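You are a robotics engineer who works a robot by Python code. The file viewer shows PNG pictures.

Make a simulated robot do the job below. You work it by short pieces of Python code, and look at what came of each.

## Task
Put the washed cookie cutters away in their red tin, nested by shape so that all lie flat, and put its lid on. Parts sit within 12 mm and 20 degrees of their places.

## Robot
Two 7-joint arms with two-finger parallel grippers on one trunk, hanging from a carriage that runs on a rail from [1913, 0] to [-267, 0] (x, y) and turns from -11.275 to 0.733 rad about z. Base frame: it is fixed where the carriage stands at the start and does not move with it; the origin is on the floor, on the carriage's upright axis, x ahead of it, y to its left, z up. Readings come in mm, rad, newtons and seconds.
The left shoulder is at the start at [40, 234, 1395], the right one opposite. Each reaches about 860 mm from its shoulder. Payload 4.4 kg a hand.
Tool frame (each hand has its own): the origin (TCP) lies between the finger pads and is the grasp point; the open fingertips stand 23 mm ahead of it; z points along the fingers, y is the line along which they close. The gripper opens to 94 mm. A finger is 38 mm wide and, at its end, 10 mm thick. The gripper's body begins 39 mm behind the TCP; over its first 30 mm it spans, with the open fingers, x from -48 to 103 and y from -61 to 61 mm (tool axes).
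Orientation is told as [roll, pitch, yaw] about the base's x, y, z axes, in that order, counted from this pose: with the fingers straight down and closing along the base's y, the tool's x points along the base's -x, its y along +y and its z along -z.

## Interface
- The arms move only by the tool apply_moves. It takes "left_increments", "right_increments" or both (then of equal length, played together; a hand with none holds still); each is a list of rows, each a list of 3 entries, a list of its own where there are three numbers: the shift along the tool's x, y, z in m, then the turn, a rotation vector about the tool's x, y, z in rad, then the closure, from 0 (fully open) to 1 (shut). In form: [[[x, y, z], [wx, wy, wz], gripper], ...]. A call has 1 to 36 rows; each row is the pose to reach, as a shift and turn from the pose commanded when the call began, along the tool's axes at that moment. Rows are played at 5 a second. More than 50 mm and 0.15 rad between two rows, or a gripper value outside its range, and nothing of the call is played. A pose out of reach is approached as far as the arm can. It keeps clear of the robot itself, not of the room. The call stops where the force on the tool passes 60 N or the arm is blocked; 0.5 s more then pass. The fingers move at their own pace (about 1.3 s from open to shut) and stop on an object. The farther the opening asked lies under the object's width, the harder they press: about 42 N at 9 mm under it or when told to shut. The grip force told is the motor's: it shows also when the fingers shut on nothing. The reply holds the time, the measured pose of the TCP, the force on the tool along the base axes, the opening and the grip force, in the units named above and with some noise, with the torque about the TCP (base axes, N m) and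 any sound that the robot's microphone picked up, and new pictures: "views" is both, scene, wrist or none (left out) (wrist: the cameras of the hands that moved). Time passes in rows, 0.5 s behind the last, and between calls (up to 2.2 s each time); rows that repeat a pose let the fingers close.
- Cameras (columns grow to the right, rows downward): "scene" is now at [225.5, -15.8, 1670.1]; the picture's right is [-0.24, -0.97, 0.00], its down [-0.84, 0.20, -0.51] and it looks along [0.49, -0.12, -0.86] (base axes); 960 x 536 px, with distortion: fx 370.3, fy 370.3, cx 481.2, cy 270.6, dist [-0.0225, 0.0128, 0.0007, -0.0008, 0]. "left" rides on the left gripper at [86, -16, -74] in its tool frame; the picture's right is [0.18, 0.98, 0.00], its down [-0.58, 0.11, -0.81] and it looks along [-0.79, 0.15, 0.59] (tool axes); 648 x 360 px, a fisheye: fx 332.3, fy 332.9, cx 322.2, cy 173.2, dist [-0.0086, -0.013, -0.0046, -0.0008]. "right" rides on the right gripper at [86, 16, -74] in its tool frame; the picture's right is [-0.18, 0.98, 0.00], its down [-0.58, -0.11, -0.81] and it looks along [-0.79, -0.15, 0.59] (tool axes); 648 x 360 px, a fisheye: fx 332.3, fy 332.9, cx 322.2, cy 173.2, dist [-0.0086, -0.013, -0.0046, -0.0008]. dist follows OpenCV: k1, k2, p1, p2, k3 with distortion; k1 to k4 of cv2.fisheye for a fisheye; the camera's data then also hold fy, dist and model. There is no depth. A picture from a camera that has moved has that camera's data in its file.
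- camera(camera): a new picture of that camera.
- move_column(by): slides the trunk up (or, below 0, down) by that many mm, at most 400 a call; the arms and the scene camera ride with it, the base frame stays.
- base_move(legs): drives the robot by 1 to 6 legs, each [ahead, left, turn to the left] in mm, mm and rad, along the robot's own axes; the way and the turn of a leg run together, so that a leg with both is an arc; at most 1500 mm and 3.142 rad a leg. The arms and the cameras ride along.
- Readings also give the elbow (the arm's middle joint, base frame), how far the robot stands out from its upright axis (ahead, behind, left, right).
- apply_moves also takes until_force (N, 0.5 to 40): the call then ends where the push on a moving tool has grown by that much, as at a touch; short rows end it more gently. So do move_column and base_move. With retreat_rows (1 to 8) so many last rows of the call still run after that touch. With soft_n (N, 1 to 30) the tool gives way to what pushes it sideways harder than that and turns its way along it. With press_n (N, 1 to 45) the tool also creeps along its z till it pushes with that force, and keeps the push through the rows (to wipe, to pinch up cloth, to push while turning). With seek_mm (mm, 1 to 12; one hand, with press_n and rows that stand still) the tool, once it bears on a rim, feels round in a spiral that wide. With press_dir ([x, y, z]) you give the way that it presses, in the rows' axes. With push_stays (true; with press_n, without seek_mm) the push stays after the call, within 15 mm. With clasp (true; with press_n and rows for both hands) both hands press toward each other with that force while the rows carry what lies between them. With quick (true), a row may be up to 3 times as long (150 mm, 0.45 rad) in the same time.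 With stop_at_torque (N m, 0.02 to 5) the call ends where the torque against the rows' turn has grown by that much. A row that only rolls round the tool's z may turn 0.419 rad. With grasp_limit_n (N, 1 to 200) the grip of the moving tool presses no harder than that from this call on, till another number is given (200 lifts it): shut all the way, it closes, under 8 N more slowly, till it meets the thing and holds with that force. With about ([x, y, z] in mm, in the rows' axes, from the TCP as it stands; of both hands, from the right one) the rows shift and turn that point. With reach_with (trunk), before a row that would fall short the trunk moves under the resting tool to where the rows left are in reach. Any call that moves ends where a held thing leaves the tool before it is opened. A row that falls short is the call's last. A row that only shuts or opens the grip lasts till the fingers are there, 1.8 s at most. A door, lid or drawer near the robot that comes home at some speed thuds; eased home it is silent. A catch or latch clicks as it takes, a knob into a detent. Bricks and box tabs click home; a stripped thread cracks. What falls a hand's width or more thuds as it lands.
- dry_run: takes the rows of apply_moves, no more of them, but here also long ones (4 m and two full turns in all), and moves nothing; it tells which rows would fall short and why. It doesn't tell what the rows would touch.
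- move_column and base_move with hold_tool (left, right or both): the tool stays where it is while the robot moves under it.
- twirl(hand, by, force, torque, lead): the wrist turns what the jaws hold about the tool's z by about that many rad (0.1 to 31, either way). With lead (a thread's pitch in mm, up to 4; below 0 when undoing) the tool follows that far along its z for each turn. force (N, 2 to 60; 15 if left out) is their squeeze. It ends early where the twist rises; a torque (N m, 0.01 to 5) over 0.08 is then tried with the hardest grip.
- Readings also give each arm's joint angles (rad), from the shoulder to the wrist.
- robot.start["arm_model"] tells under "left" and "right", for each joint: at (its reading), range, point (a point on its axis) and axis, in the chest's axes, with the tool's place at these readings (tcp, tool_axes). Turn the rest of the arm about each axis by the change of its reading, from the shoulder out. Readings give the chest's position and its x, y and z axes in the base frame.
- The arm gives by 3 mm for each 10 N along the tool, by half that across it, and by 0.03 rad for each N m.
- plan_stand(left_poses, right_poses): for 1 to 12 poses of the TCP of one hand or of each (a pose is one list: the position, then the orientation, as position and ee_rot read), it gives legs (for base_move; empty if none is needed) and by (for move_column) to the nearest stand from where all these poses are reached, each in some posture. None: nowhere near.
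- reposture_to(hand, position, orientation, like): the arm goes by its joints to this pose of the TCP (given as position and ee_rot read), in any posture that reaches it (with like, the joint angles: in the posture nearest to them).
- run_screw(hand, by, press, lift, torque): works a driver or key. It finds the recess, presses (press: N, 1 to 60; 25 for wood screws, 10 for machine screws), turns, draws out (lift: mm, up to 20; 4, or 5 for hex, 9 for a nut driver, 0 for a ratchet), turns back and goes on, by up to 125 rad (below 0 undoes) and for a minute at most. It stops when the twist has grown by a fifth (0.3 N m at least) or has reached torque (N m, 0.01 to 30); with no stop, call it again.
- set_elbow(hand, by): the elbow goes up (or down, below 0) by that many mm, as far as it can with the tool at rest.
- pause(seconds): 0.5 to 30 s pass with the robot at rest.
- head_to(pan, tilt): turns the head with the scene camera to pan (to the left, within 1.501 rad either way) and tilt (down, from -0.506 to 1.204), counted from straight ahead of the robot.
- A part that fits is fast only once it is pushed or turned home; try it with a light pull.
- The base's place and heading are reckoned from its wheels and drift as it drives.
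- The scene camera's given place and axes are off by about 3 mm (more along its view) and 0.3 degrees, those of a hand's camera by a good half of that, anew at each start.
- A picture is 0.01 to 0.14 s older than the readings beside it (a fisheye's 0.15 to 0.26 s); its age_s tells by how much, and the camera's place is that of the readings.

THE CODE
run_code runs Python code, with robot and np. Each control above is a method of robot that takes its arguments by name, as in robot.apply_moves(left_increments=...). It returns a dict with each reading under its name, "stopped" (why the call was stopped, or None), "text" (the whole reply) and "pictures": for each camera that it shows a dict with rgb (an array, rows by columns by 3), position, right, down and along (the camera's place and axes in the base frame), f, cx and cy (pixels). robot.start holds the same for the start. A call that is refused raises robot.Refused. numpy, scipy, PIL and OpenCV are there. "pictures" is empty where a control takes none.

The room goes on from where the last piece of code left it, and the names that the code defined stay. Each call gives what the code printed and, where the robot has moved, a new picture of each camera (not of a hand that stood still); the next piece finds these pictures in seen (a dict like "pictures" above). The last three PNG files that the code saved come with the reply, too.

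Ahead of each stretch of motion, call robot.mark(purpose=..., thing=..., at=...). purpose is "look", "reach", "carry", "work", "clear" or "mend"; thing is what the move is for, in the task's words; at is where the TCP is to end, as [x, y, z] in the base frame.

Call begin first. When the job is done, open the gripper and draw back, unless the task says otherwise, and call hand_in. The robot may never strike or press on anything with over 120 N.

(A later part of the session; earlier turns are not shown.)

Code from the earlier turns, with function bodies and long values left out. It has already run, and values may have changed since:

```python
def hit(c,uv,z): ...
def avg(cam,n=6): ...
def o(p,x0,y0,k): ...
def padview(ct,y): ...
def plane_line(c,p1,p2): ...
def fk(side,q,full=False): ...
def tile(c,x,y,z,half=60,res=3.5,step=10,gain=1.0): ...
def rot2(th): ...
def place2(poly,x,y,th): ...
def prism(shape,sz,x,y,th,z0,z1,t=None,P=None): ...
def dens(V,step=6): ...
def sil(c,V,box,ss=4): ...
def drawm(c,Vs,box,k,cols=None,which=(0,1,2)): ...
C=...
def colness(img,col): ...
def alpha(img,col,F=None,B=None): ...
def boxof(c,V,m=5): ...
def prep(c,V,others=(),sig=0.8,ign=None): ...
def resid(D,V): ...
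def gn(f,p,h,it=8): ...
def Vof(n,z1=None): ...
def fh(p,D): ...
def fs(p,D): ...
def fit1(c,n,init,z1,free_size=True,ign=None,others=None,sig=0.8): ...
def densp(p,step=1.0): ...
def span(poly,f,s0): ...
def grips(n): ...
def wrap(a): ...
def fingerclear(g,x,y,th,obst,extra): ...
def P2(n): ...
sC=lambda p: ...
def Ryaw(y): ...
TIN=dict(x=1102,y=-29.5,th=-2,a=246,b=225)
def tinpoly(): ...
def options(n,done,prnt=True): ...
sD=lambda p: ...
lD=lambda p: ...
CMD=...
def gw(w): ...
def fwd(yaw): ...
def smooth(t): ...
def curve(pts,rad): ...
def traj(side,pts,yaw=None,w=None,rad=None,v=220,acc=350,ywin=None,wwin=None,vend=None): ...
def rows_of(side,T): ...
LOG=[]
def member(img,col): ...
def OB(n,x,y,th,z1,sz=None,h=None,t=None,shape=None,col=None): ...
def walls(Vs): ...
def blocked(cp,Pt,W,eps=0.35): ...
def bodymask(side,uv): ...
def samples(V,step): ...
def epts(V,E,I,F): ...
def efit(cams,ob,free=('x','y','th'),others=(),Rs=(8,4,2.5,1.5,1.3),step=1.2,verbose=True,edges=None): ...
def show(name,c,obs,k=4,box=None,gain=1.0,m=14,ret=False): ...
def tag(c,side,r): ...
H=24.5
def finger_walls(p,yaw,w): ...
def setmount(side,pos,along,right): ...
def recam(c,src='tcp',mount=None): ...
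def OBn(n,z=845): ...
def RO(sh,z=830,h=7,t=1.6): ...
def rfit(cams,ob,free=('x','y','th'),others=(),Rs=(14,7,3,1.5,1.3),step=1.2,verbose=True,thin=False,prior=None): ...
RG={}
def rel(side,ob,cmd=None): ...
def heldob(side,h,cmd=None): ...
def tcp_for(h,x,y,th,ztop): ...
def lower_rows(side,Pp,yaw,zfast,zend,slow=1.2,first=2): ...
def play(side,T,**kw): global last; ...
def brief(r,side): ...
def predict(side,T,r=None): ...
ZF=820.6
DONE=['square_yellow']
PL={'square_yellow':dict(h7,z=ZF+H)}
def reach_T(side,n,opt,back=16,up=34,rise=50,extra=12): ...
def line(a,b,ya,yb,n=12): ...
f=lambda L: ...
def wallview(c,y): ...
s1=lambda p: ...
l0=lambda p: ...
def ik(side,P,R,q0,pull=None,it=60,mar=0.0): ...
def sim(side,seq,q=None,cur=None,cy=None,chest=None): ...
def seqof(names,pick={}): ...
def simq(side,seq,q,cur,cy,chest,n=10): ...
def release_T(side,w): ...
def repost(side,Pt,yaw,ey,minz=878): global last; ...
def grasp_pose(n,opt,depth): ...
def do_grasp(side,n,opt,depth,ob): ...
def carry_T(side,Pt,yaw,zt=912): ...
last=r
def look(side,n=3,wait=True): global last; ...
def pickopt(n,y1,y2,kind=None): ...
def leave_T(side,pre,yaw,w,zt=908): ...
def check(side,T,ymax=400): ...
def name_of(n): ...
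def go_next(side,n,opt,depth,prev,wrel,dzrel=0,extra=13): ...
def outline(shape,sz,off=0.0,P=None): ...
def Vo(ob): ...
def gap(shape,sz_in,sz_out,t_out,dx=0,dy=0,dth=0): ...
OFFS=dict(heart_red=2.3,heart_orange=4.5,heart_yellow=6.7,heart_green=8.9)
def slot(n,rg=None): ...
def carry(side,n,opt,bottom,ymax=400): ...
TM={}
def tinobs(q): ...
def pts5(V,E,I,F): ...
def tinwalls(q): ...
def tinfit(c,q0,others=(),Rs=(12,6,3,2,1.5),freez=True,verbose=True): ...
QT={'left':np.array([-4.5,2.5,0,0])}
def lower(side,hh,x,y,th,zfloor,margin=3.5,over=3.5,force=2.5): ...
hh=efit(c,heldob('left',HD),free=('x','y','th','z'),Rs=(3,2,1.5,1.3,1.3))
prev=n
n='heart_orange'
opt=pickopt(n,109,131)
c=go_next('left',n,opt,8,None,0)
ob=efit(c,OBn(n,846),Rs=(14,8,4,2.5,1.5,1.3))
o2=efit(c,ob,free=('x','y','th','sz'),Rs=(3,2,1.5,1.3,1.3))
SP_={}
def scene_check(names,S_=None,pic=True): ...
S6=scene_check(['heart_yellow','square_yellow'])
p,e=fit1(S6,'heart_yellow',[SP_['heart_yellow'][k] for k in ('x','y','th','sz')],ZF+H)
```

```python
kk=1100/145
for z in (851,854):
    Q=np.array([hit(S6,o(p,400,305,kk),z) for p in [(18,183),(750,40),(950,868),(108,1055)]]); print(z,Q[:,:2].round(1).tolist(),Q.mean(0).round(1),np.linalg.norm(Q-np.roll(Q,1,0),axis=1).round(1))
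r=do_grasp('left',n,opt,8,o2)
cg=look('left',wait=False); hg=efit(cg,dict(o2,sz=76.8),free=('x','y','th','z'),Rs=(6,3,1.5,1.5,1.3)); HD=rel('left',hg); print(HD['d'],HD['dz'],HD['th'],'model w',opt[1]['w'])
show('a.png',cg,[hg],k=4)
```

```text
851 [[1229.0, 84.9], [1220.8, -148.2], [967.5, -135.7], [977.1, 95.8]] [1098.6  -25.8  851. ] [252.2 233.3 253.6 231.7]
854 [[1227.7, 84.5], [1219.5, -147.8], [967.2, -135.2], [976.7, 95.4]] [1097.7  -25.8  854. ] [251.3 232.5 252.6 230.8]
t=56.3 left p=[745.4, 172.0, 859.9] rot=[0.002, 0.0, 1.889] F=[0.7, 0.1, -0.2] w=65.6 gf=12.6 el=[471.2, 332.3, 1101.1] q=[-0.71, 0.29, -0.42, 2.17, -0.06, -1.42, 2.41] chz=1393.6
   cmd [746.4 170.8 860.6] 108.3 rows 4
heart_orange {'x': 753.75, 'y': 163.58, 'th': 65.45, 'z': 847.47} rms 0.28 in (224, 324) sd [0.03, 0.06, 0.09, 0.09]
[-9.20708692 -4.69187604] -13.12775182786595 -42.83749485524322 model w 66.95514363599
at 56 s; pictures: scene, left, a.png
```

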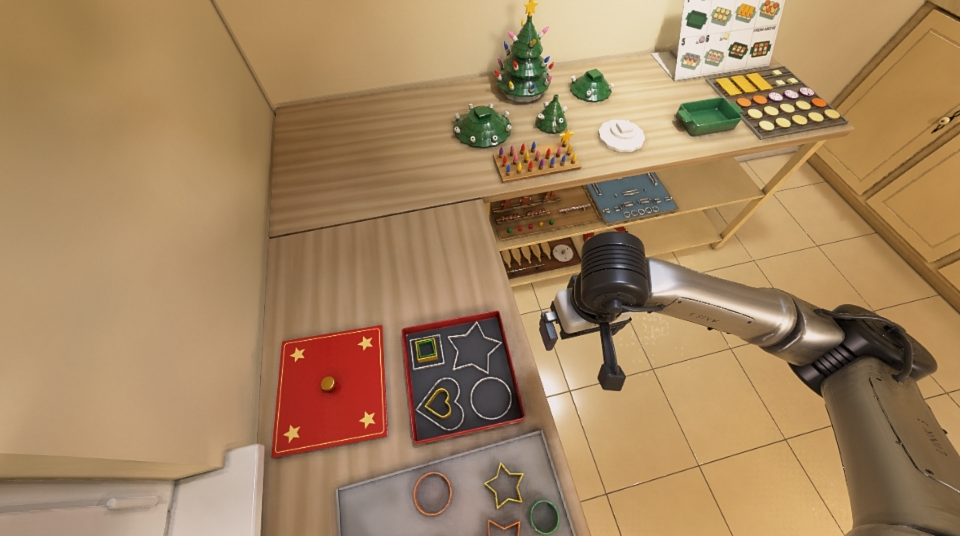

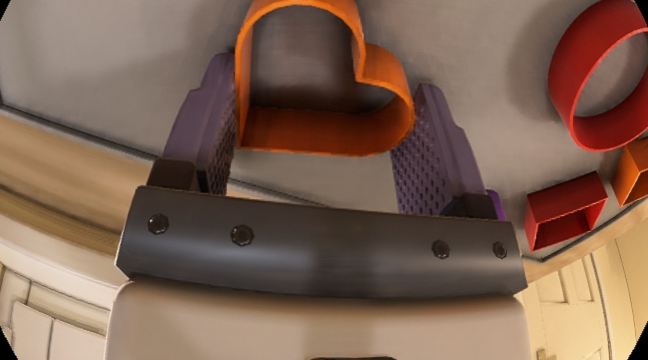

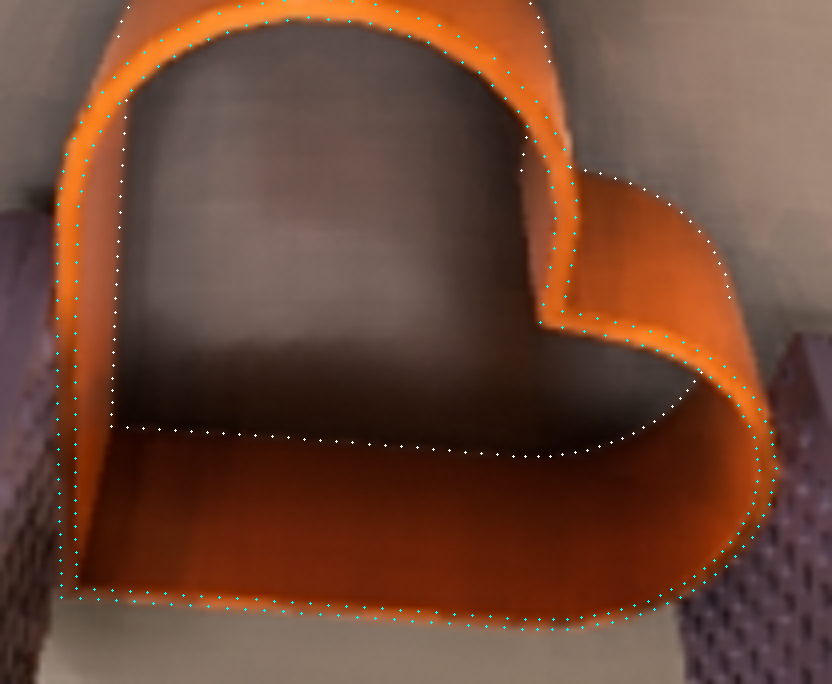

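```python
TIN.update(x=1093.6,y=-23.3,th=-2.2,a=246,b=226)
for n_,w in zip(['heart_red','heart_orange','heart_yellow','heart_green'],[93,76.15,59.3,42.45]): C[n_][1]=w
hg=efit(cg,dict(hg,sz=C[n][1]),free=('x','y','th','z'),Rs=(3,1.5,1.5,1.3)); HD=rel('left',hg)
PL['heart_yellow'].update(sz=59.3)
RG['heart'].update(x=1037.3,y=27.3,th=87.9)
c=carry('left',n,opt,854)
def measure(side,c,n,inner,pic=True,k=5):
    hh=efit(c,heldob(side,HD),free=('x','y','th','z'),Rs=(3,2,1.5,1.3,1.3)); r_=rel(side,hh); print('  held',r_['d'].round(2),round(r_['dz'],2),round(r_['th'],2),'| at grip',HD['d'].round(2),round(HD['dz'],2),round(HD['th'],2))
    oth=[hh]+[v for m,v in PL.items()]
    qt=tinfit(c,QT[side],oth); TO=tinobs(qt); print('  slot by ridges',np.round(slot(n,TO[C[n][0]]),2))
    res=[]
    for m in inner:
        o_=[hh]+[v for k_,v in PL.items() if k_!=m]
        t1=efit(c,dict(PL[m],z=ZF+H+1),others=o_,Rs=(8,5,3,1.5,1.3)); t2=efit(c,t1,others=o_,free=('x','y','th','z'),Rs=(2,1.5,1.3)); res.append((t1,t2))
        for t_ in (t1,t2):
            d=OFFS.get(n,0)-OFFS.get(m,0); print('  slot by',m,(np.array([t_['x'],t_['y']])+d*fwd(t_['th'])[:2]).round(2),'z',round(t_['z'],1))
    if pic: show('a.png',c,[hh]+[t[1] for t in res]+[TO[C[n][0]]],k=k,gain=1.3)
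    return hh,TO,res
hh,TO,res=measure('left',c,n,['heart_yellow'])
```

```text
heart_orange {'x': 754.08, 'y': 162.97, 'th': 65.39, 'z': 848.29} rms 0.26 in (232, 323) sd [0.03, 0.06, 0.09, 0.09]
pred [ 0.03 -0.2  -0.36  1.64 -0.17 -1.74  2.63] elbow [ 467.  331. 1101.] err 0.0 | every row is in reach
t=59.6 left p=[1026.6, 37.5, 891.3] rot=[0.0, 0.004, 2.28] F=[-0.6, -0.9, 0.2] w=65.6 gf=12.4 el=[726.8, 164.1, 1031.1] q=[0.04, -0.16, -0.38, 1.66, -0.14, -1.74, 2.66] chz=1392.9
   cmd [1027.4   36.1  890.8] 130.8 rows 14
heart_orange {'x': 1037.47, 'y': 31.68, 'th': 87.98, 'z': 878.63} rms 0.28 in (264, 323) sd [0.04, 0.05, 0.09, 0.08]
  held [-9.98 -4.74] -12.18 -42.82 | at grip [-9.89 -4.82] -12.31 -42.9
tin [-5.86  0.64  0.02  0.72] rms 0.12 in 114 {'circle': 49, 'heart': 70} sd [0.1  0.11 0.06 0.14]
  slot by ridges [1037.49   30.01   87.79]
heart_yellow {'x': 1038.61, 'y': 31.18, 'th': 87.91} rms 0.22 in (87, 150) sd [0.08, 0.09, 0.27]
heart_yellow {'x': 1040.34, 'y': 28.5, 'th': 87.68, 'z': 851.05} rms 0.22 in (108, 148) sd [0.33, 0.47, 0.22, 0.71]
  slot by heart_yellow [1038.53   28.99] z 846.1
  slot by heart_yellow [1040.25   26.3 ] z 851.0
at 60 s; pictures: scene, left, a.png
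```

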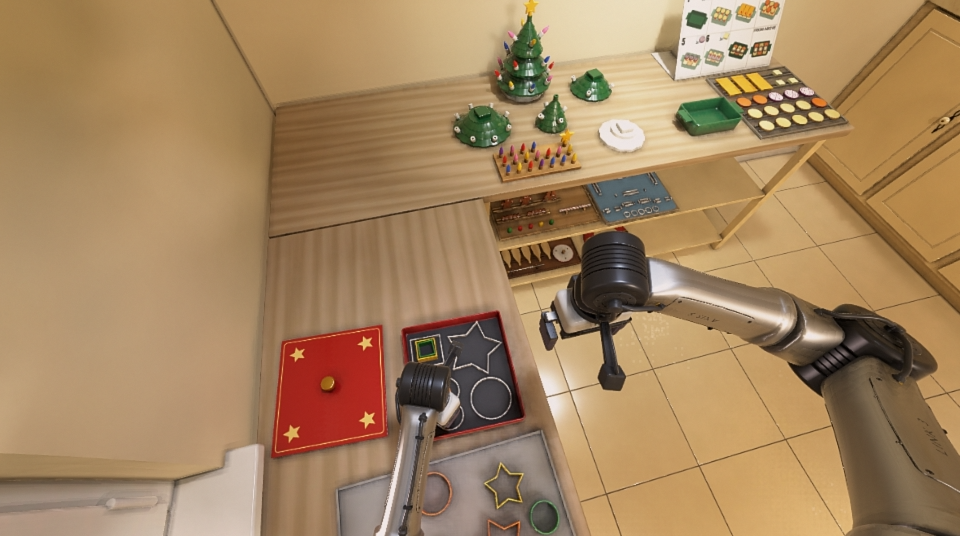

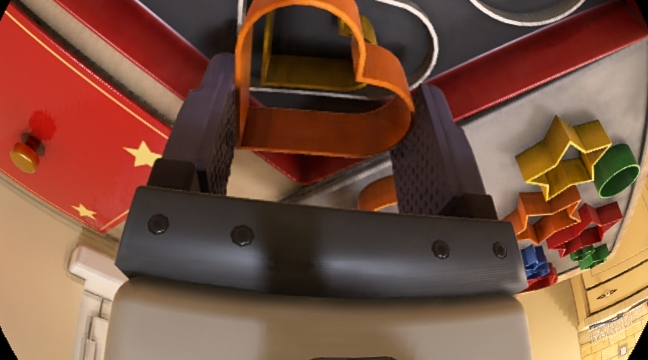

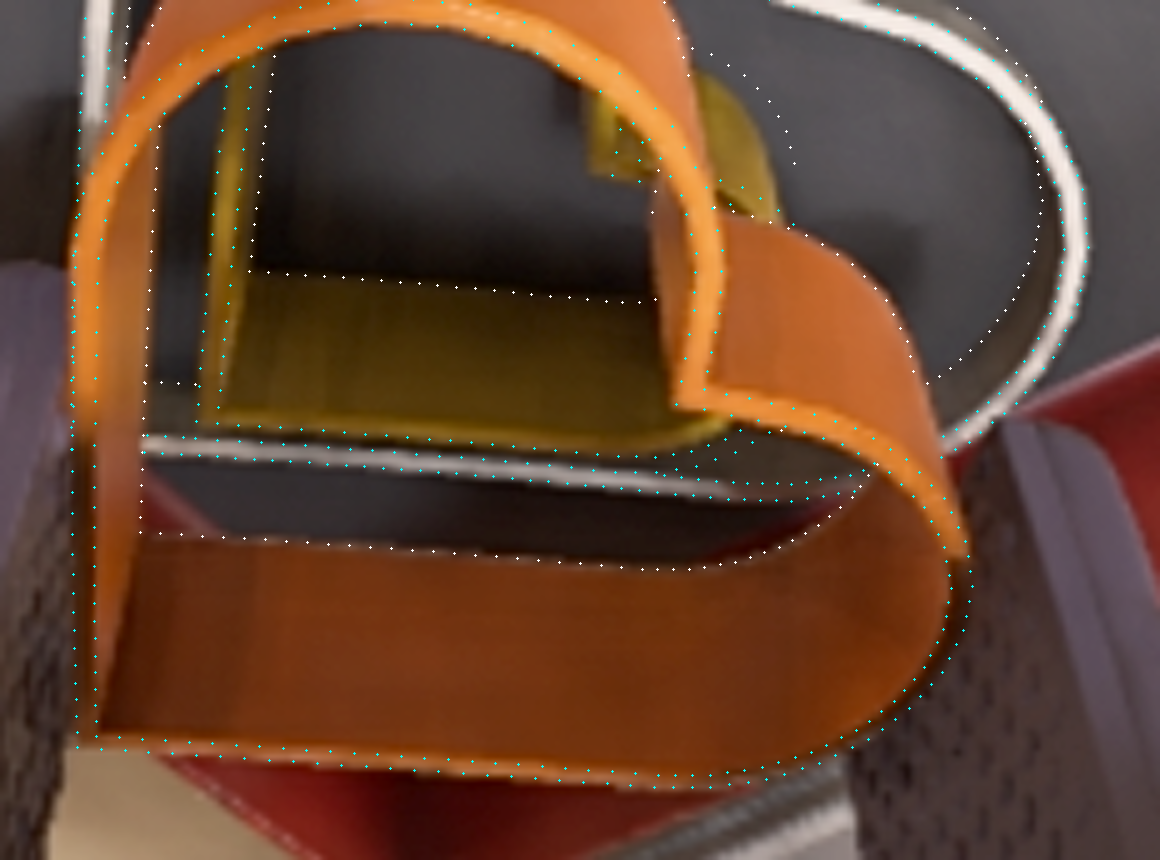

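```python
def lower(side,hh,x,y,th,zend,entry=None,over=3.0,force=2.5,touch=True):
    """zend: TCP height expected at the end; entry: TCP height at which the walls begin to overlap"""
    h_=rel(side,hh); c=CMD[side]
    if hh['shape']=='circle': th=hh['th']
    else:
        per=dict(square=90,star=72,heart=360)[hh['shape']]; th=th+per*round((hh['th']-th)/per)
    Pp,yaw=tcp_for(h_,x,y,th,0); print('shift',(Pp-c['p'])[:2].round(1),'turn',round(yaw-c['yaw'],2))
    z=c['p'][2]-1.5; Z=[z]; stop=zend+(2.5 if touch else 0)
    while z>stop+1e-6:
        st=2.4 if entry is not None and z>entry-2 else 4.6
        z=max(z-st,stop); Z.append(z)
    while touch and z>zend-over: z-=1.3; Z.append(z)
    T=[(np.r_[Pp[:2],z],yaw,c['g']) for z in Z]
    return play(side,T,until_force=force)
HD=rel('left',hh)
r=lower('left',hh,1038.3,29.2,87.9,860,entry=883.7)
c=look('left',wait=False)
hh,TO,res=measure('left',c,n,['heart_yellow'])
```

```text
shift [ 0.8 -2.5] turn -0.08
t=63.4 left p=[1028.1, 33.9, 858.5] rot=[0.0, 0.004, 2.28] F=[-0.3, -0.3, 0.7] w=65.6 gf=12.3 el=[726.3, 159.0, 1031.5] q=[0.04, -0.17, -0.37, 1.54, -0.14, -1.64, 2.66] chz=1392.9
   >> stopped in row 14 (left hand): the force on the tool changed by as much as was asked; the commanded pose now lies on the row's line, as far along as the tool got
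   cmd [1028.2   33.7  858.5] 130.7 rows 14
heart_orange {'x': 1038.37, 'y': 29.16, 'th': 87.73, 'z': 846.56} rms 0.24 in (199, 323) sd [0.05, 0.05, 0.1, 0.08]
  held [-10.05  -4.76] -11.93 -42.99 | at grip [-9.98 -4.74] -12.18 -42.82
tin [-6.19  1.15 -0.27  2.74] rms 0.22 in 131 {'circle': 78, 'square': 12, 'heart': 54} sd [0.06 0.07 0.05 0.07]
  slot by ridges [1037.41   30.81   87.49]
heart_yellow {'x': 1037.7, 'y': 33.1, 'th': 87.85} rms 0.22 in (175, 228) sd [0.03, 0.03, 0.12]
heart_yellow {'x': 1037.69, 'y': 33.11, 'th': 87.84, 'z': 846.08} rms 0.21 in (174, 228) sd [0.06, 0.06, 0.12, 0.1]
  slot by heart_yellow [1037.62   30.9 ] z 846.1
  slot by heart_yellow [1037.61   30.91] z 846.1
at 63 s; pictures: scene, left, a.png
```

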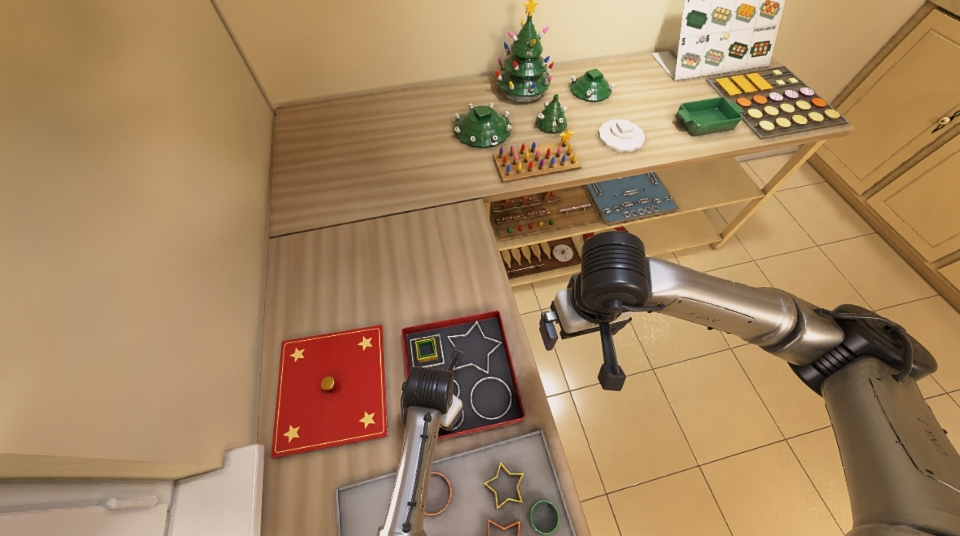

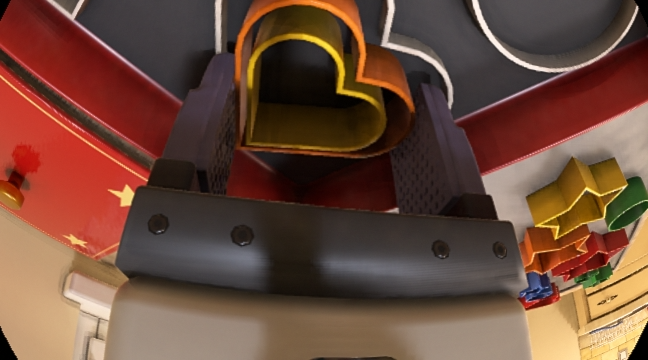

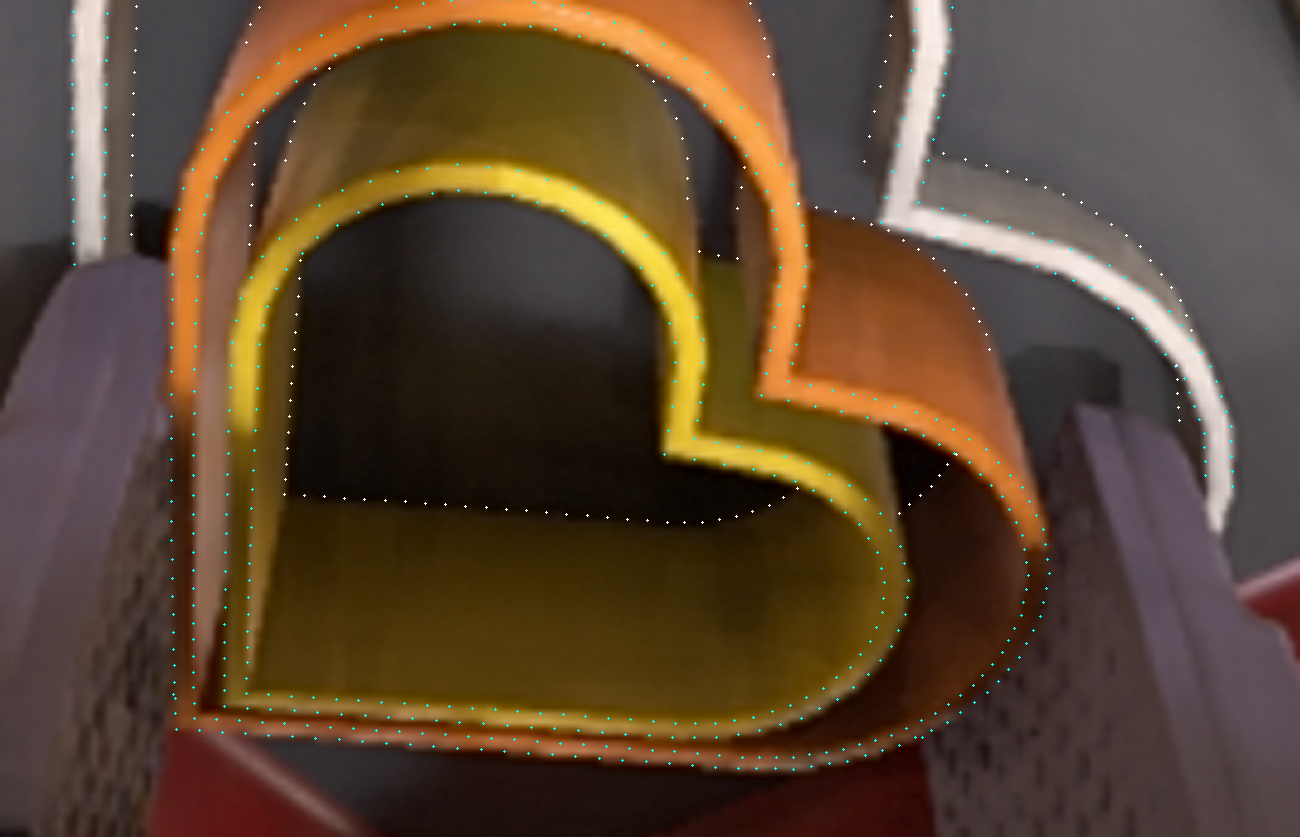

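```python
HD=rel('left',hh); p0=CMD['left']['p']
r=play('left',[(p0+[-0.8,1.7,0.4],CMD['left']['yaw'],1.0)])
c=look('left')
hh,TO,res=measure('left',c,n,['heart_yellow'],pic=False)
DONE.append(n); PL[n]=dict(hh); PL['heart_yellow']=res[0][0]
prev=n; n='circle_purple'
for o_ in options(n,DONE,False):
    if o_[3] in (60,75,90,105,120,135) and o_[4] in (o_[3],):
        G,yaw=grasp_pose(n,o_,8); T=leave_T('left',np.r_[G[:2],886],yaw,50); q,E,e=predict('left',T)
        q2,E2,e2=predict('left',line(G+[0,0,40],[1026,-77,890],yaw,o_[4]),{'left_joint angles':q,'chest position':last['chest position']})
        print(o_[3:],q.round(2),E[E[:,1].argmax()].round(),round(e,1),q2.round(2),robot.dry_run(left_increments=rows_of('left',T))['text'])
```

```text
t=63.9 left p=[1027.9, 35.6, 857.2] rot=[0.0, 0.004, 2.28] F=[-0.3, 0.4, 0.5] w=65.6 gf=12.6 el=[724.3, 163.0, 1029.6] q=[0.04, -0.17, -0.37, 1.55, -0.14, -1.64, 2.66] chz=1392.9
   cmd [1027.4   35.4  858.9] 130.7 rows 1
heart_orange {'x': 1037.57, 'y': 30.87, 'th': 87.71, 'z': 846.94} rms 0.23 in (200, 323) sd [0.05, 0.05, 0.1, 0.08]
  held [-10.05  -4.77] -11.95 -43.01 | at grip [-10.05  -4.76] -11.93 -42.99
tin [-6.15  1.75 -0.18  3.16] rms 0.22 in 127 {'circle': 75, 'square': 8, 'heart': 54} sd [0.06 0.09 0.06 0.08]
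  slot by ridges [1037.37   31.32   87.58]
heart_yellow {'x': 1037.55, 'y': 33.79, 'th': 87.71} rms 0.29 in (168, 226) sd [0.04, 0.04, 0.13]
heart_yellow {'x': 1037.78, 'y': 33.53, 'th': 87.83, 'z': 846.56} rms 0.21 in (175, 226) sd [0.06, 0.06, 0.13, 0.1]
  slot by heart_yellow [1037.46   31.59] z 846.1
  slot by heart_yellow [1037.7    31.33] z 846.6
(np.float64(60.0), 60, np.float64(14.974570041296824), np.float64(20.67239735606822)) [-0.86  0.74 -0.79  2.27 -0.25 -1.23  2.14] [ 474.  470. 1186.] 0.0 [ 0.23 -0.18 -0.74  1.4   0.02 -1.69  1.8 ] every row is in reach
(np.float64(75.0), 75, np.float64(7.712022698200187), np.float64(23.541411324554602)) [-0.94  0.67 -0.68  2.27 -0.24 -1.2   2.29] [ 448.  451. 1193.] 0.0 [ 0.2  -0.22 -0.67  1.4  -0.04 -1.69  2.01] every row is in reach
(np.float64(120.0), 120, np.float64(6.995737574212924), np.float64(20.570387985770353)) [-1.12  0.4  -0.39  2.27 -0.2  -1.13  2.7 ] [ 381.  370. 1213.] 0.0 [ 0.1  -0.36 -0.48  1.4  -0.26 -1.66  2.61] every row is in reach
(np.float64(135.0), 135, np.float64(8.134824276620748), np.float64(18.268859135432713)) [-1.15  0.31 -0.31  2.27 -0.18 -1.11  2.84] [ 365.  338. 1219.] 0.0 [ 0.1  -0.37 -0.47  1.4  -0.28 -1.66  2.85] every row is in reach
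(np.float64(105.0), 105, np.float64(3.1427328955992593), np.float64(24.806315184245076)) [-1.07  0.5  -0.48  2.27 -0.22 -1.16  2.57] [ 401.  401. 1207.] 0.0 [ 0.13 -0.31 -0.55  1.4  -0.19 -1.68  2.41] every row is in reach
(np.float64(90.0), 90, np.float64(2.6385272555998225), np.float64(27.30422073353288)) [-1.01  0.59 -0.58  2.27 -0.23 -1.18  2.43] [ 424.  428. 1200.] 0.0 [ 0.17 -0.26 -0.61  1.4  -0.12 -1.69  2.21] every row is in reach
at 64 s; pictures: scene
```

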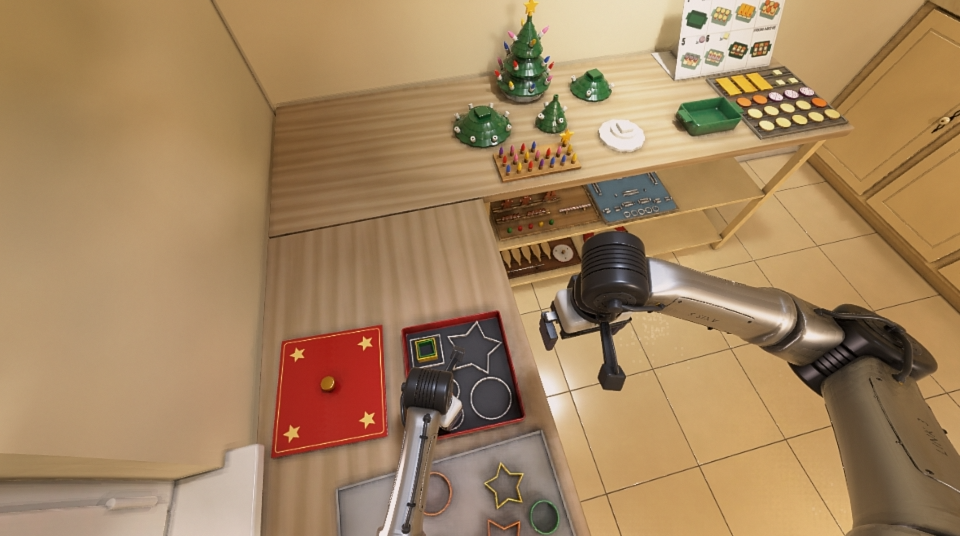

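```python
print([ (l[2]['left_elbow'],l[2]['stands out'],l[2]['chest position'][0]) for l in LOG if l[2]['left_elbow'][0]<480][-4:])
g=[g for g in grips(n) if g['f']==120][0]; opt=(0,g,0,120.,120.,7,20)
G,yaw=grasp_pose(n,opt,8)
T=leave_T('left',np.r_[G[0]+90,G[1],892],yaw,49); check('left',T,360)
robot.mark(purpose='clear',thing=name_of(prev),at=[1027,35,905])
r=play('left',release_T('left',72))
robot.mark(purpose='reach',thing=name_of(n),at=G.round().tolist())
r=play('left',T)
r0=last; r=robot.base_move(legs=[[-90,0,0]]); last=r; print(r['text'])
```

```text
[([386.3, 277.2, 1170.1], [446.0, 335.0, 340.0, 573.0], 641.5), ([393.8, 275.7, 1156.3], [446.0, 327.0, 333.0, 574.0], 641.6), ([470.2, 334.5, 1101.9], [446.0, 257.0, 403.0, 574.0], 641.6), ([471.2, 332.3, 1101.1], [446.0, 254.0, 402.0, 574.0], 641.6)]
pred [-0.9   0.33 -0.33  2.32 -0.06 -1.37  2.56] elbow [ 420.  347. 1148.] err 0.0 | every row is in reach
t=64.9 left p=[1027.9, 35.7, 857.6] rot=[0.0, 0.004, 2.28] F=[0.3, 0.7, -0.1] w=71.5 gf=0.0 el=[724.3, 163.0, 1029.6] q=[0.04, -0.17, -0.37, 1.55, -0.14, -1.64, 2.66] chz=1392.9
   >> left_mean force: [0.04, -0.16, -0.05]
   >> right_mean force: [-0.05, 0.11, -0.19]
   cmd [1027.4   35.4  858.9] 130.7 rows 1
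t=68.5 left p=[698.6, 205.1, 891.9] rot=[-0.005, 0.001, 2.095] F=[-0.2, -1.0, 0.2] w=48.6 gf=0.0 el=[421.7, 347.4, 1153.7] q=[-0.91, 0.33, -0.32, 2.31, -0.06, -1.36, 2.56] chz=1393.0
   cmd [698.2 203.8 892. ] 120.0 rows 15
time: 69.9
left_position: [609.4, 203.9, 891.4]
left_ee_rot: [-0.003, 0.001, 2.095]
left_contact_force: [-0.4, -0.6, 0.5]
left_ft_torque: [0.0, -0.04, 0.0]
left_gripper_width: 48.6
left_grasp_force: 0.1
left_joint angles: [-0.909, 0.326, -0.318, 2.311, -0.063, -1.361, 2.564]
left_elbow: [333.3, 349.7, 1149.4]
right_position: [946.0, -213.7, 1141.4]
right_ee_rot: [-0.001, 0.002, -0.006]
right_contact_force: [0.1, -0.4, -1.0]
right_ft_torque: [0.01, -0.01, -0.05]
right_gripper_width: 94.1
right_grasp_force: 0.1
right_joint angles: [0.836, 0.834, -0.979, 2.227, -1.951, 1.85, -1.948]
right_elbow: [800.5, -497.4, 1226.8]
trunk travel left (down, up): [-611.0, 159.0]
robot x, y, heading: [556.4, 2.5, -0.007]
stands out: [446.0, 304.0, 416.0, 573.0]
chest position: [552.3, 1.2, 1393.7]
chest axes: [[1.0, -0.0073, -0.0003], [0.0073, 1.0, 0.0001], [0.0003, -0.0001, 1.0]]
head pan, tilt: [-0.237, 1.037]
at 70 s; pictures: scene, right, left
```

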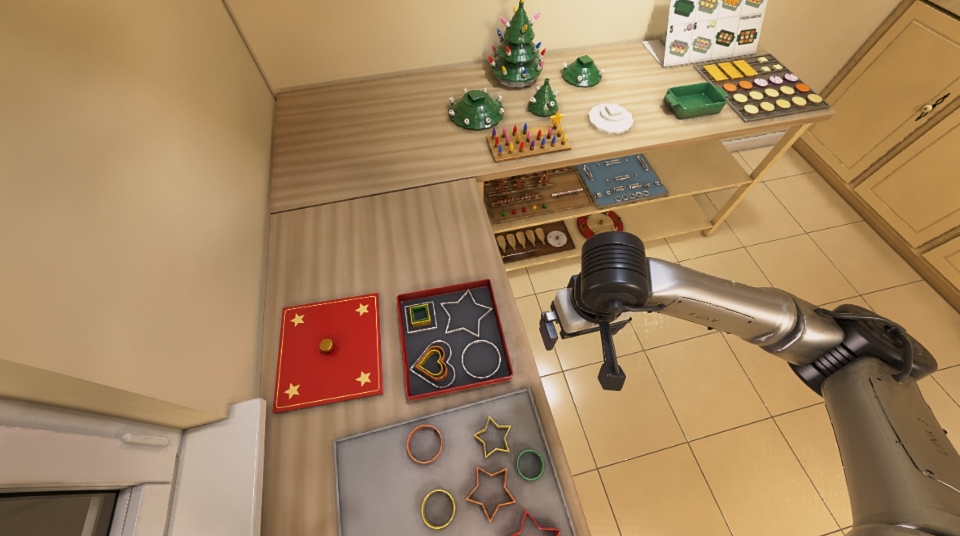

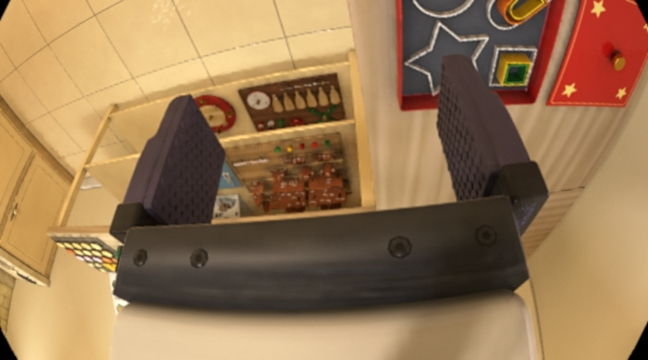

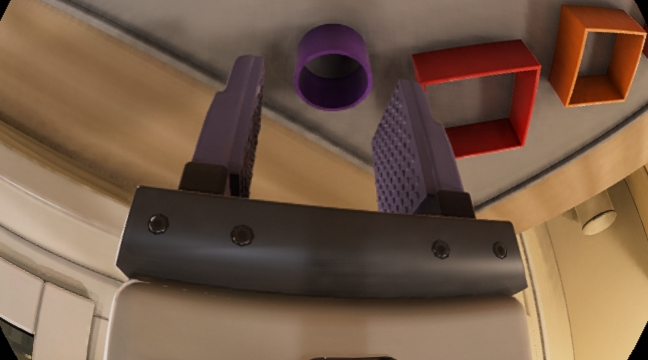

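```python
def shift_cmd(r0,r1):
    d=np.array(r1['chest position'])-r0['chest position']; d[1]=0; d[2]=0 if abs(d[2])<3 else d[2]
    for sd in CMD: CMD[sd]['p']=CMD[sd]['p']+d
    print('shift',d.round(1))
shift_cmd(r0,r)
ZT=846.5
c=look('left'); cpre=c
ob=efit(c,OBn(n,ZT),Rs=(14,8,4,2.5,1.5,1.3)); o2=efit(c,ob,free=('x','y','sz'),Rs=(3,2,1.5,1.3,1.3))
oo=[efit(c,OBn(k,ZT),Rs=(14,8,4,2.5,1.5,1.3)) for k in ('square_red','square_orange')]
for o_ in oo: C[o_['n']][2:5]=[o_['x'],o_['y'],o_['th']]
show('a.png',c,[o2]+oo,k=5)
C[n][2:4]=[o2['x'],o2['y']]
print('finger clearance',fingerclear(g,o2['x'],o2['y'],0,P2('square_red'),7))
```

```text
shift [-89.3   0.    0. ]
circle_purple {'x': 602.78, 'y': 205.59} rms 0.33 in (93, 145) sd [0.07, 0.06]
circle_purple {'x': 602.54, 'y': 205.55, 'sz': 35.56} rms 0.25 in (125, 145) sd [0.06, 0.06, 0.08]
square_red {'x': 528.4, 'y': 166.97, 'th': -32.78} rms 0.31 in (219, 286) sd [0.05, 0.06, 0.13]
square_orange {'x': 504.94, 'y': 84.14, 'th': -34.35} rms 0.27 in (234, 302) sd [0.06, 0.06, 0.18]
finger clearance 7.283019711285526
at 70 s; pictures: scene, a.png
```

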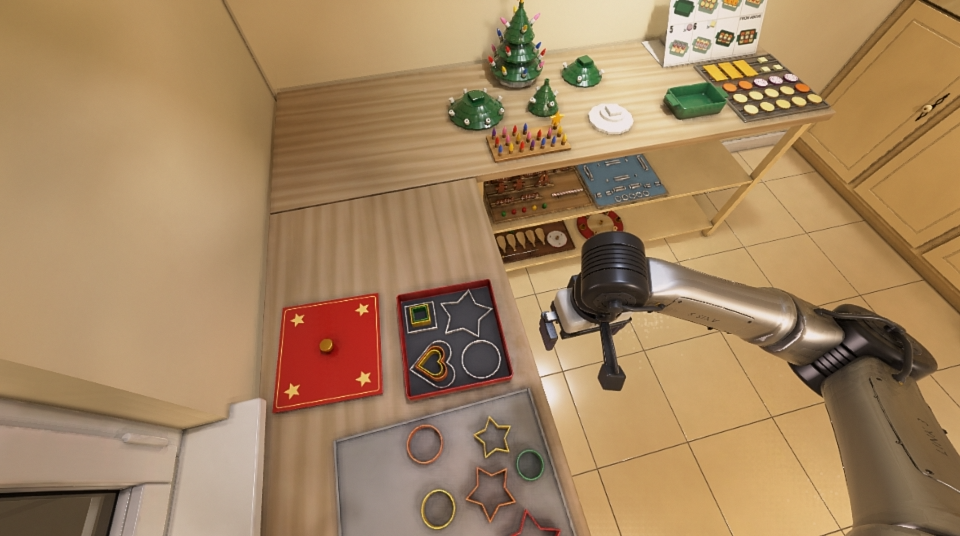

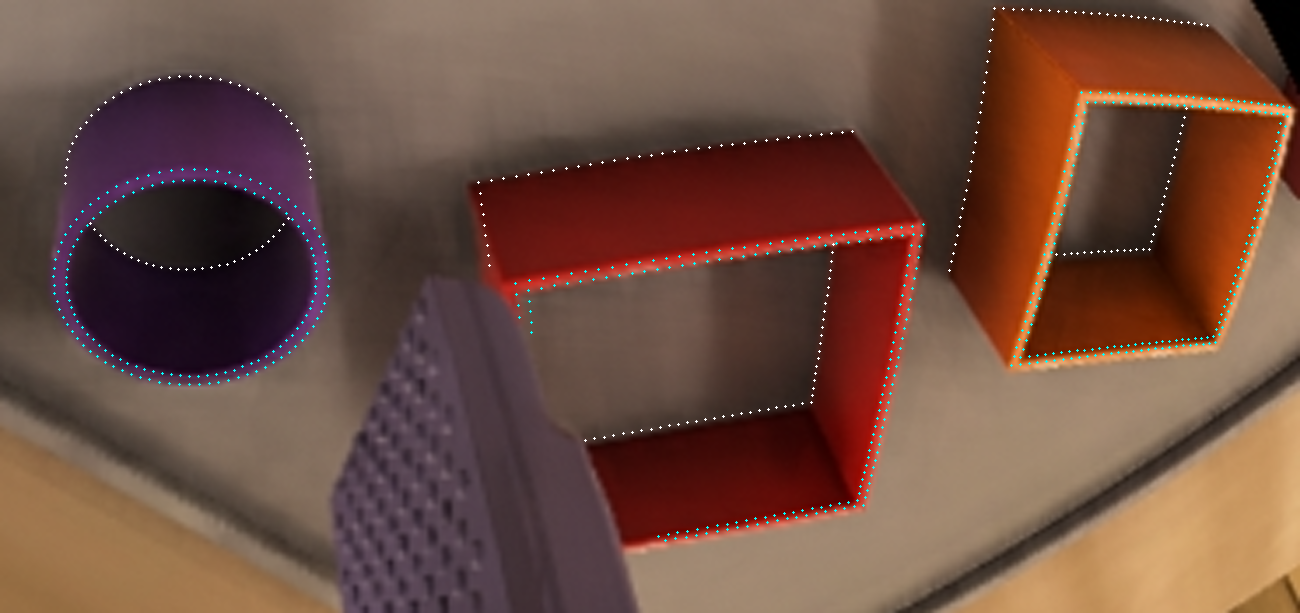

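```python
ZT=845.6
def carry_T(side,Pt,yaw,zt=912,tail=16):
    p0=CMD[side]['p']; top=max(zt,Pt[2]+tail+6)
    return traj(side,[np.r_[p0[:2],top],np.r_[Pt[:2],top],Pt],yaw=yaw,rad=[(top-p0[2]-27,50),(70,top-Pt[2]-6)],ywin=(32,20))
r=do_grasp('left',n,opt,8,o2)
cg=look('left',wait=False); hg=efit(cg,dict(o2,sz=35.1,th=120),free=('x','y','z'),Rs=(6,3,1.5,1.5,1.3)); HD=rel('left',hg); print(HD['d'],HD['dz'])
assert 32<r['left_gripper_width']<37
RG['circle'].update(x=1025.5,y=-78)
c=carry('left',n,opt,836,ymax=375)
hh,TO,res=measure('left',c,n,[],k=4)
```

```text
t=73.3 left p=[604.9, 201.9, 860.2] rot=[-0.003, 0.001, 2.095] F=[-0.1, 0.0, 0.0] w=33.7 gf=12.0 el=[331.2, 337.8, 1142.4] q=[-0.89, 0.3, -0.32, 2.21, -0.07, -1.28, 2.56] chz=1393.7
   cmd [604.5 202.1 860.6] 120.0 rows 5
circle_purple {'x': 602.41, 'y': 204.8, 'z': 848.01} rms 0.21 in (91, 139) sd [0.11, 0.14, 0.18]
[3.41823399 0.4938438 ] -12.588172667371623
pred [ 0.4  -0.38 -0.39  0.98 -0.17 -1.5   2.62] elbow [ 327.  341. 1149.] err 0.0 | every row is in reach
t=77.4 left p=[1028.6, -79.4, 874.7] rot=[-0.003, 0.001, 2.095] F=[-0.1, 0.1, 0.6] w=33.7 gf=12.0 el=[778.5, 125.7, 1086.1] q=[0.48, -0.23, -0.69, 1.0, 0.13, -1.51, 2.8] chz=1393.9
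   cmd [1027.6  -80.7  873.1] 120.0 rows 19
circle_purple {'x': 1025.78, 'y': -78.37, 'z': 860.86} rms 0.19 in (92, 139) sd [0.14, 0.19, 0.23]
  held [2.96 0.44] -12.22 0.0 | at grip [3.42 0.49] -12.59 0
tin [-6.54  0.86 -0.21  0.81] rms 0.23 in 360 {'star': 112, 'circle': 83, 'square': 94, 'heart': 92} sd [0.03 0.05 0.03 0.06]
  slot by ridges [1024.49  -78.66   -0.21]
at 78 s; pictures: scene, left, a.png
```

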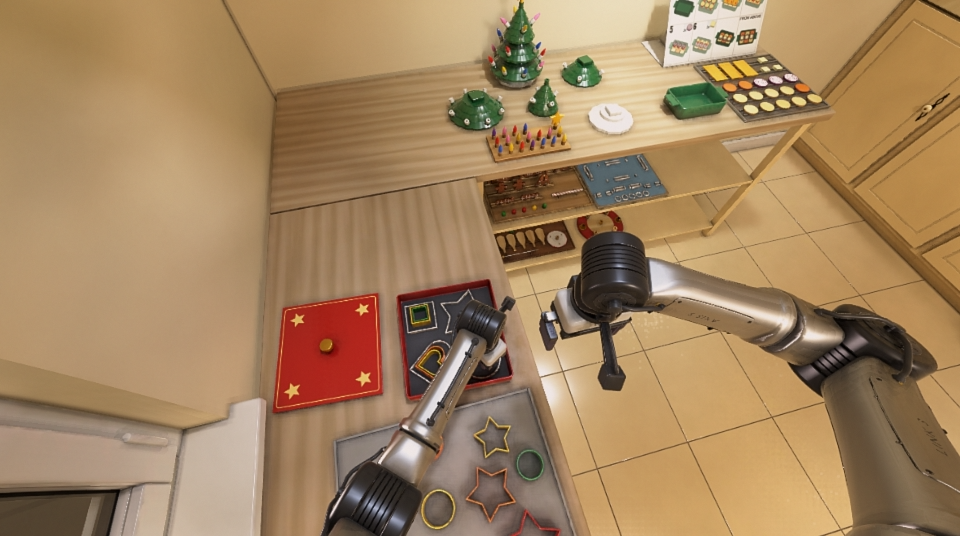

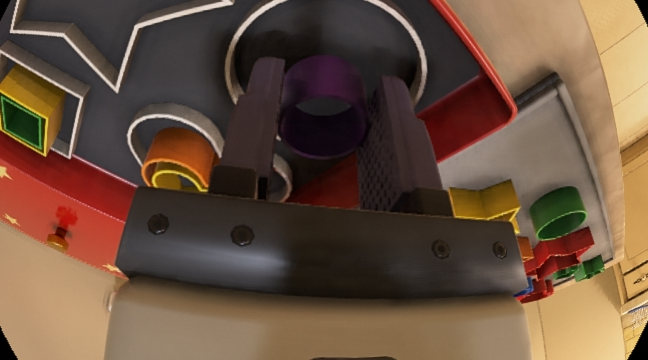

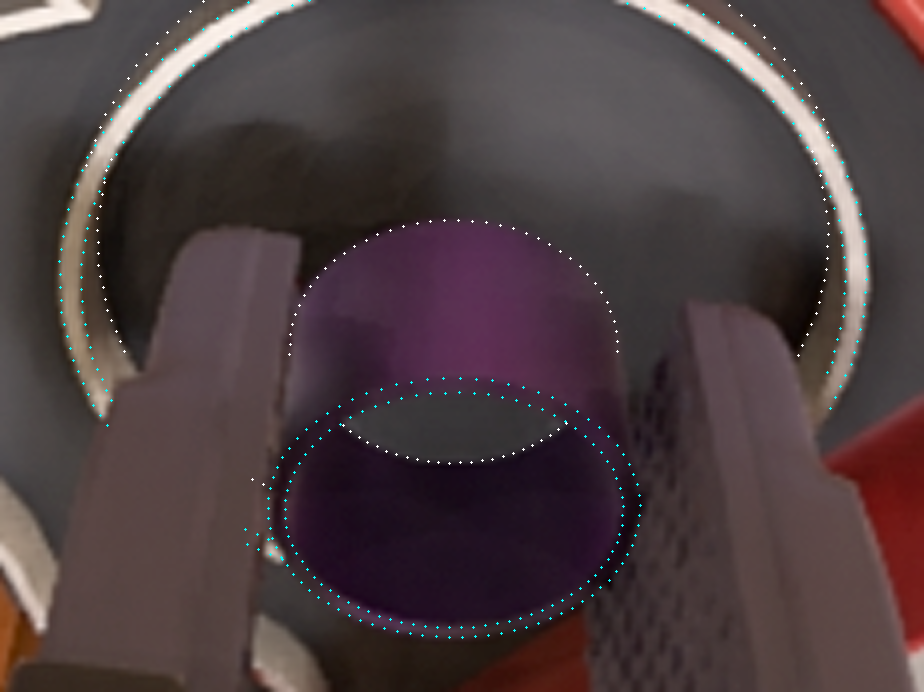

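```python
HD=rel('left',hh)
r=lower('left',hh,1024.7,-78.8,0,859)
c=look('left',wait=False)
hh,TO,res=measure('left',c,n,[],k=4)
rfit(c,TO['circle'],others=[hh],free=('x','y','z'),Rs=(3,1.5,1.3));
```

```text
shift [-1.1 -0.4] turn 0.0
t=80.2 left p=[1028.6, -79.6, 858.4] rot=[-0.003, 0.001, 2.095] F=[-0.2, -0.3, -1.1] w=33.7 gf=12.5 el=[785.0, 130.6, 1088.8] q=[0.49, -0.23, -0.72, 0.94, 0.16, -1.46, 2.82] chz=1393.3
   >> stopped in row 9 (left hand): the force on the tool changed by as much as was asked; the commanded pose now lies on the row's line, as far along as the tool got
   cmd [1026.6  -81.1  858.4] 120.0 rows 9
circle_purple {'x': 1024.36, 'y': -78.39, 'z': 845.72} rms 0.2 in (64, 139) sd [0.23, 0.23, 0.36]
  held [3.49 0.53] -12.68 0.0 | at grip [2.96 0.44] -12.22 0.0
tin [-7.27  1.51 -0.27  2.1 ] rms 0.27 in 356 {'star': 109, 'circle': 138, 'square': 86, 'heart': 56} sd [0.03 0.05 0.03 0.05]
  slot by ridges [1023.7   -77.94   -0.27]
ridge_circle {'x': 1023.79, 'y': -78.02, 'z': 832.26} rms 0.26 in (320, 336) sd [0.03, 0.03, 0.06]
at 80 s; pictures: scene, left, a.png
```

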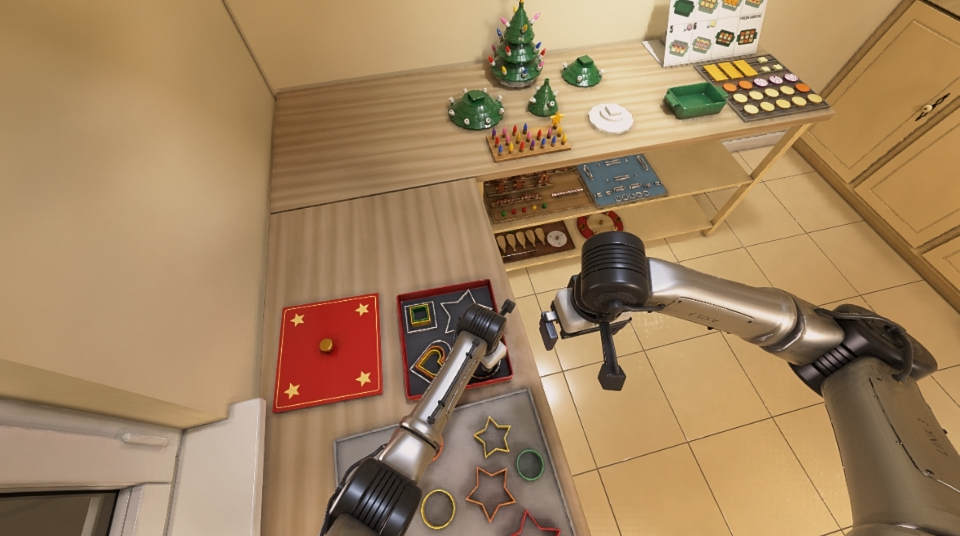

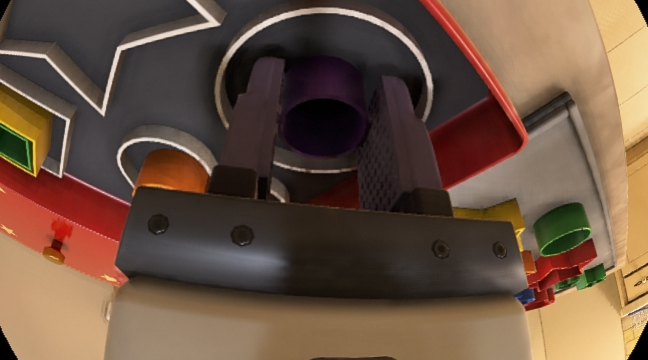

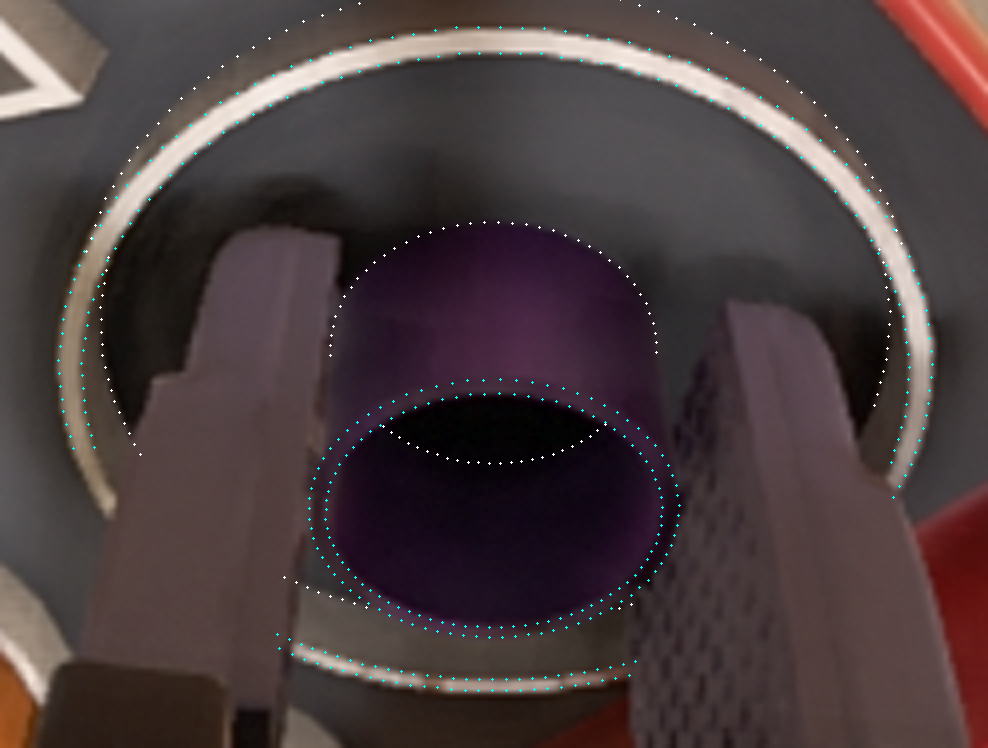

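```python
DONE.append(n); PL[n]=dict(hh); prev=n; n='square_red'
ch=np.array(last['chest position'])
for o_ in options(n,DONE,False):
    if abs(abs(o_[4])-90)<5: print(np.round(o_[3:]))
for dx in (0,-40):
  for yaw in (57,147):
    for z in (860,886,900):
        out=[]
        for ey in (260,300,340):
            q,e,el=ik('left',np.r_[C[n][2:4],z]-ch-[dx,0,0],Ryaw(yaw),[-1,0.2,-0.3,2.2,-0.2,-1.2,np.radians(yaw)+.4],(ey,1)); out.append(f'{q.round(2)} e{e:.0f} x{el[0]+ch[0]+dx:.0f}')
        print(dx,yaw,z,' | '.join(out))
```

```text
[57. 88. 35. 12.]
[-33. -92.   9.  12.]
[-33.  88.   9.  12.]
[-123.  -92.   39.   12.]
[147.  88.   9.  12.]
[ 57. -92.  35.  12.]
[-123.   88.   39.   12.]
[147. -92.   9.  12.]
0 57 860 [-1.11  0.09 -0.28  2.18 -0.24 -1.09  1.32] e0 x271 | [-1.07  0.21 -0.37  2.18 -0.25 -1.12  1.47] e0 x283 | [-1.02  0.32 -0.47  2.18 -0.26 -1.16  1.62] e0 x301
0 57 886 [-1.15  0.09 -0.29  2.26 -0.25 -1.13  1.31] e0 x263 | [-1.11  0.21 -0.37  2.26 -0.27 -1.17  1.45] e0 x274 | [-1.06  0.32 -0.47  2.26 -0.28 -1.2   1.6 ] e0 x293
0 57 900 [-1.15  0.1  -0.31  2.3  -0.26 -1.18  1.31] e8 x263 | [-1.13  0.21 -0.38  2.31 -0.27 -1.19  1.44] e0 x270 | [-1.08  0.32 -0.47  2.31 -0.28 -1.23  1.59] e0 x288
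0 147 860 [-1.11  0.09 -0.28  2.18 -0.24 -1.09  2.89] e0 x271 | [-1.08  0.2  -0.35  2.18 -0.23 -1.12  3.  ] e6 x281 | [-1.06  0.27 -0.36  2.19 -0.16 -1.12  3.  ] e31 x289
0 147 886 [-1.15  0.09 -0.29  2.26 -0.25 -1.13  2.88] e0 x263 | [-1.12  0.2  -0.36  2.26 -0.25 -1.16  3.  ] e4 x273 | [-1.1   0.28 -0.36  2.28 -0.18 -1.17  3.  ] e29 x281
0 147 900 [-1.15  0.1  -0.31  2.3  -0.26 -1.18  2.88] e8 x263 | [-1.14  0.2  -0.37  2.31 -0.27 -1.19  3.  ] e2 x270 | [-1.12  0.28 -0.36  2.32 -0.19 -1.19  3.  ] e28 x277
-40 57 860 [-1.01  0.09 -0.28  2.19 -0.21 -1.2   1.3 ] e0 x252 | [-0.97  0.21 -0.37  2.19 -0.2  -1.23  1.44] e0 x264 | [-0.92  0.32 -0.47  2.19 -0.2  -1.26  1.59] e0 x284
-40 57 886 [-1.04  0.09 -0.29  2.28 -0.22 -1.25  1.29] e0 x244 | [-1.    0.21 -0.37  2.28 -0.22 -1.28  1.43] e0 x257 | [-0.95  0.32 -0.47  2.28 -0.21 -1.31  1.58] e0 x276
-40 57 900 [-1.06  0.09 -0.3   2.32 -0.22 -1.28  1.29] e0 x240 | [-1.02  0.21 -0.38  2.32 -0.22 -1.31  1.43] e0 x253 | [-0.97  0.32 -0.47  2.32 -0.22 -1.34  1.57] e0 x272
-40 147 860 [-1.01  0.09 -0.28  2.19 -0.21 -1.2   2.87] e0 x252 | [-0.97  0.2  -0.36  2.19 -0.2  -1.22  3.  ] e2 x264 | [-0.96  0.28 -0.37  2.21 -0.12 -1.22  3.  ] e28 x271
-40 147 886 [-1.04  0.09 -0.29  2.28 -0.22 -1.25  2.86] e0 x244 | [-1.    0.21 -0.37  2.28 -0.22 -1.28  3.  ] e0 x257 | [-0.99  0.28 -0.37  2.29 -0.14 -1.28  3.  ] e26 x264
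-40 147 900 [-1.06  0.09 -0.3   2.32 -0.22 -1.28  2.86] e0 x240 | [-1.02  0.21 -0.38  2.32 -0.22 -1.31  3.  ] e0 x253 | [-1.01  0.28 -0.38  2.34 -0.15 -1.31  3.  ] e25 x261
at 80 s; pictures: none, as the robot has not moved
```

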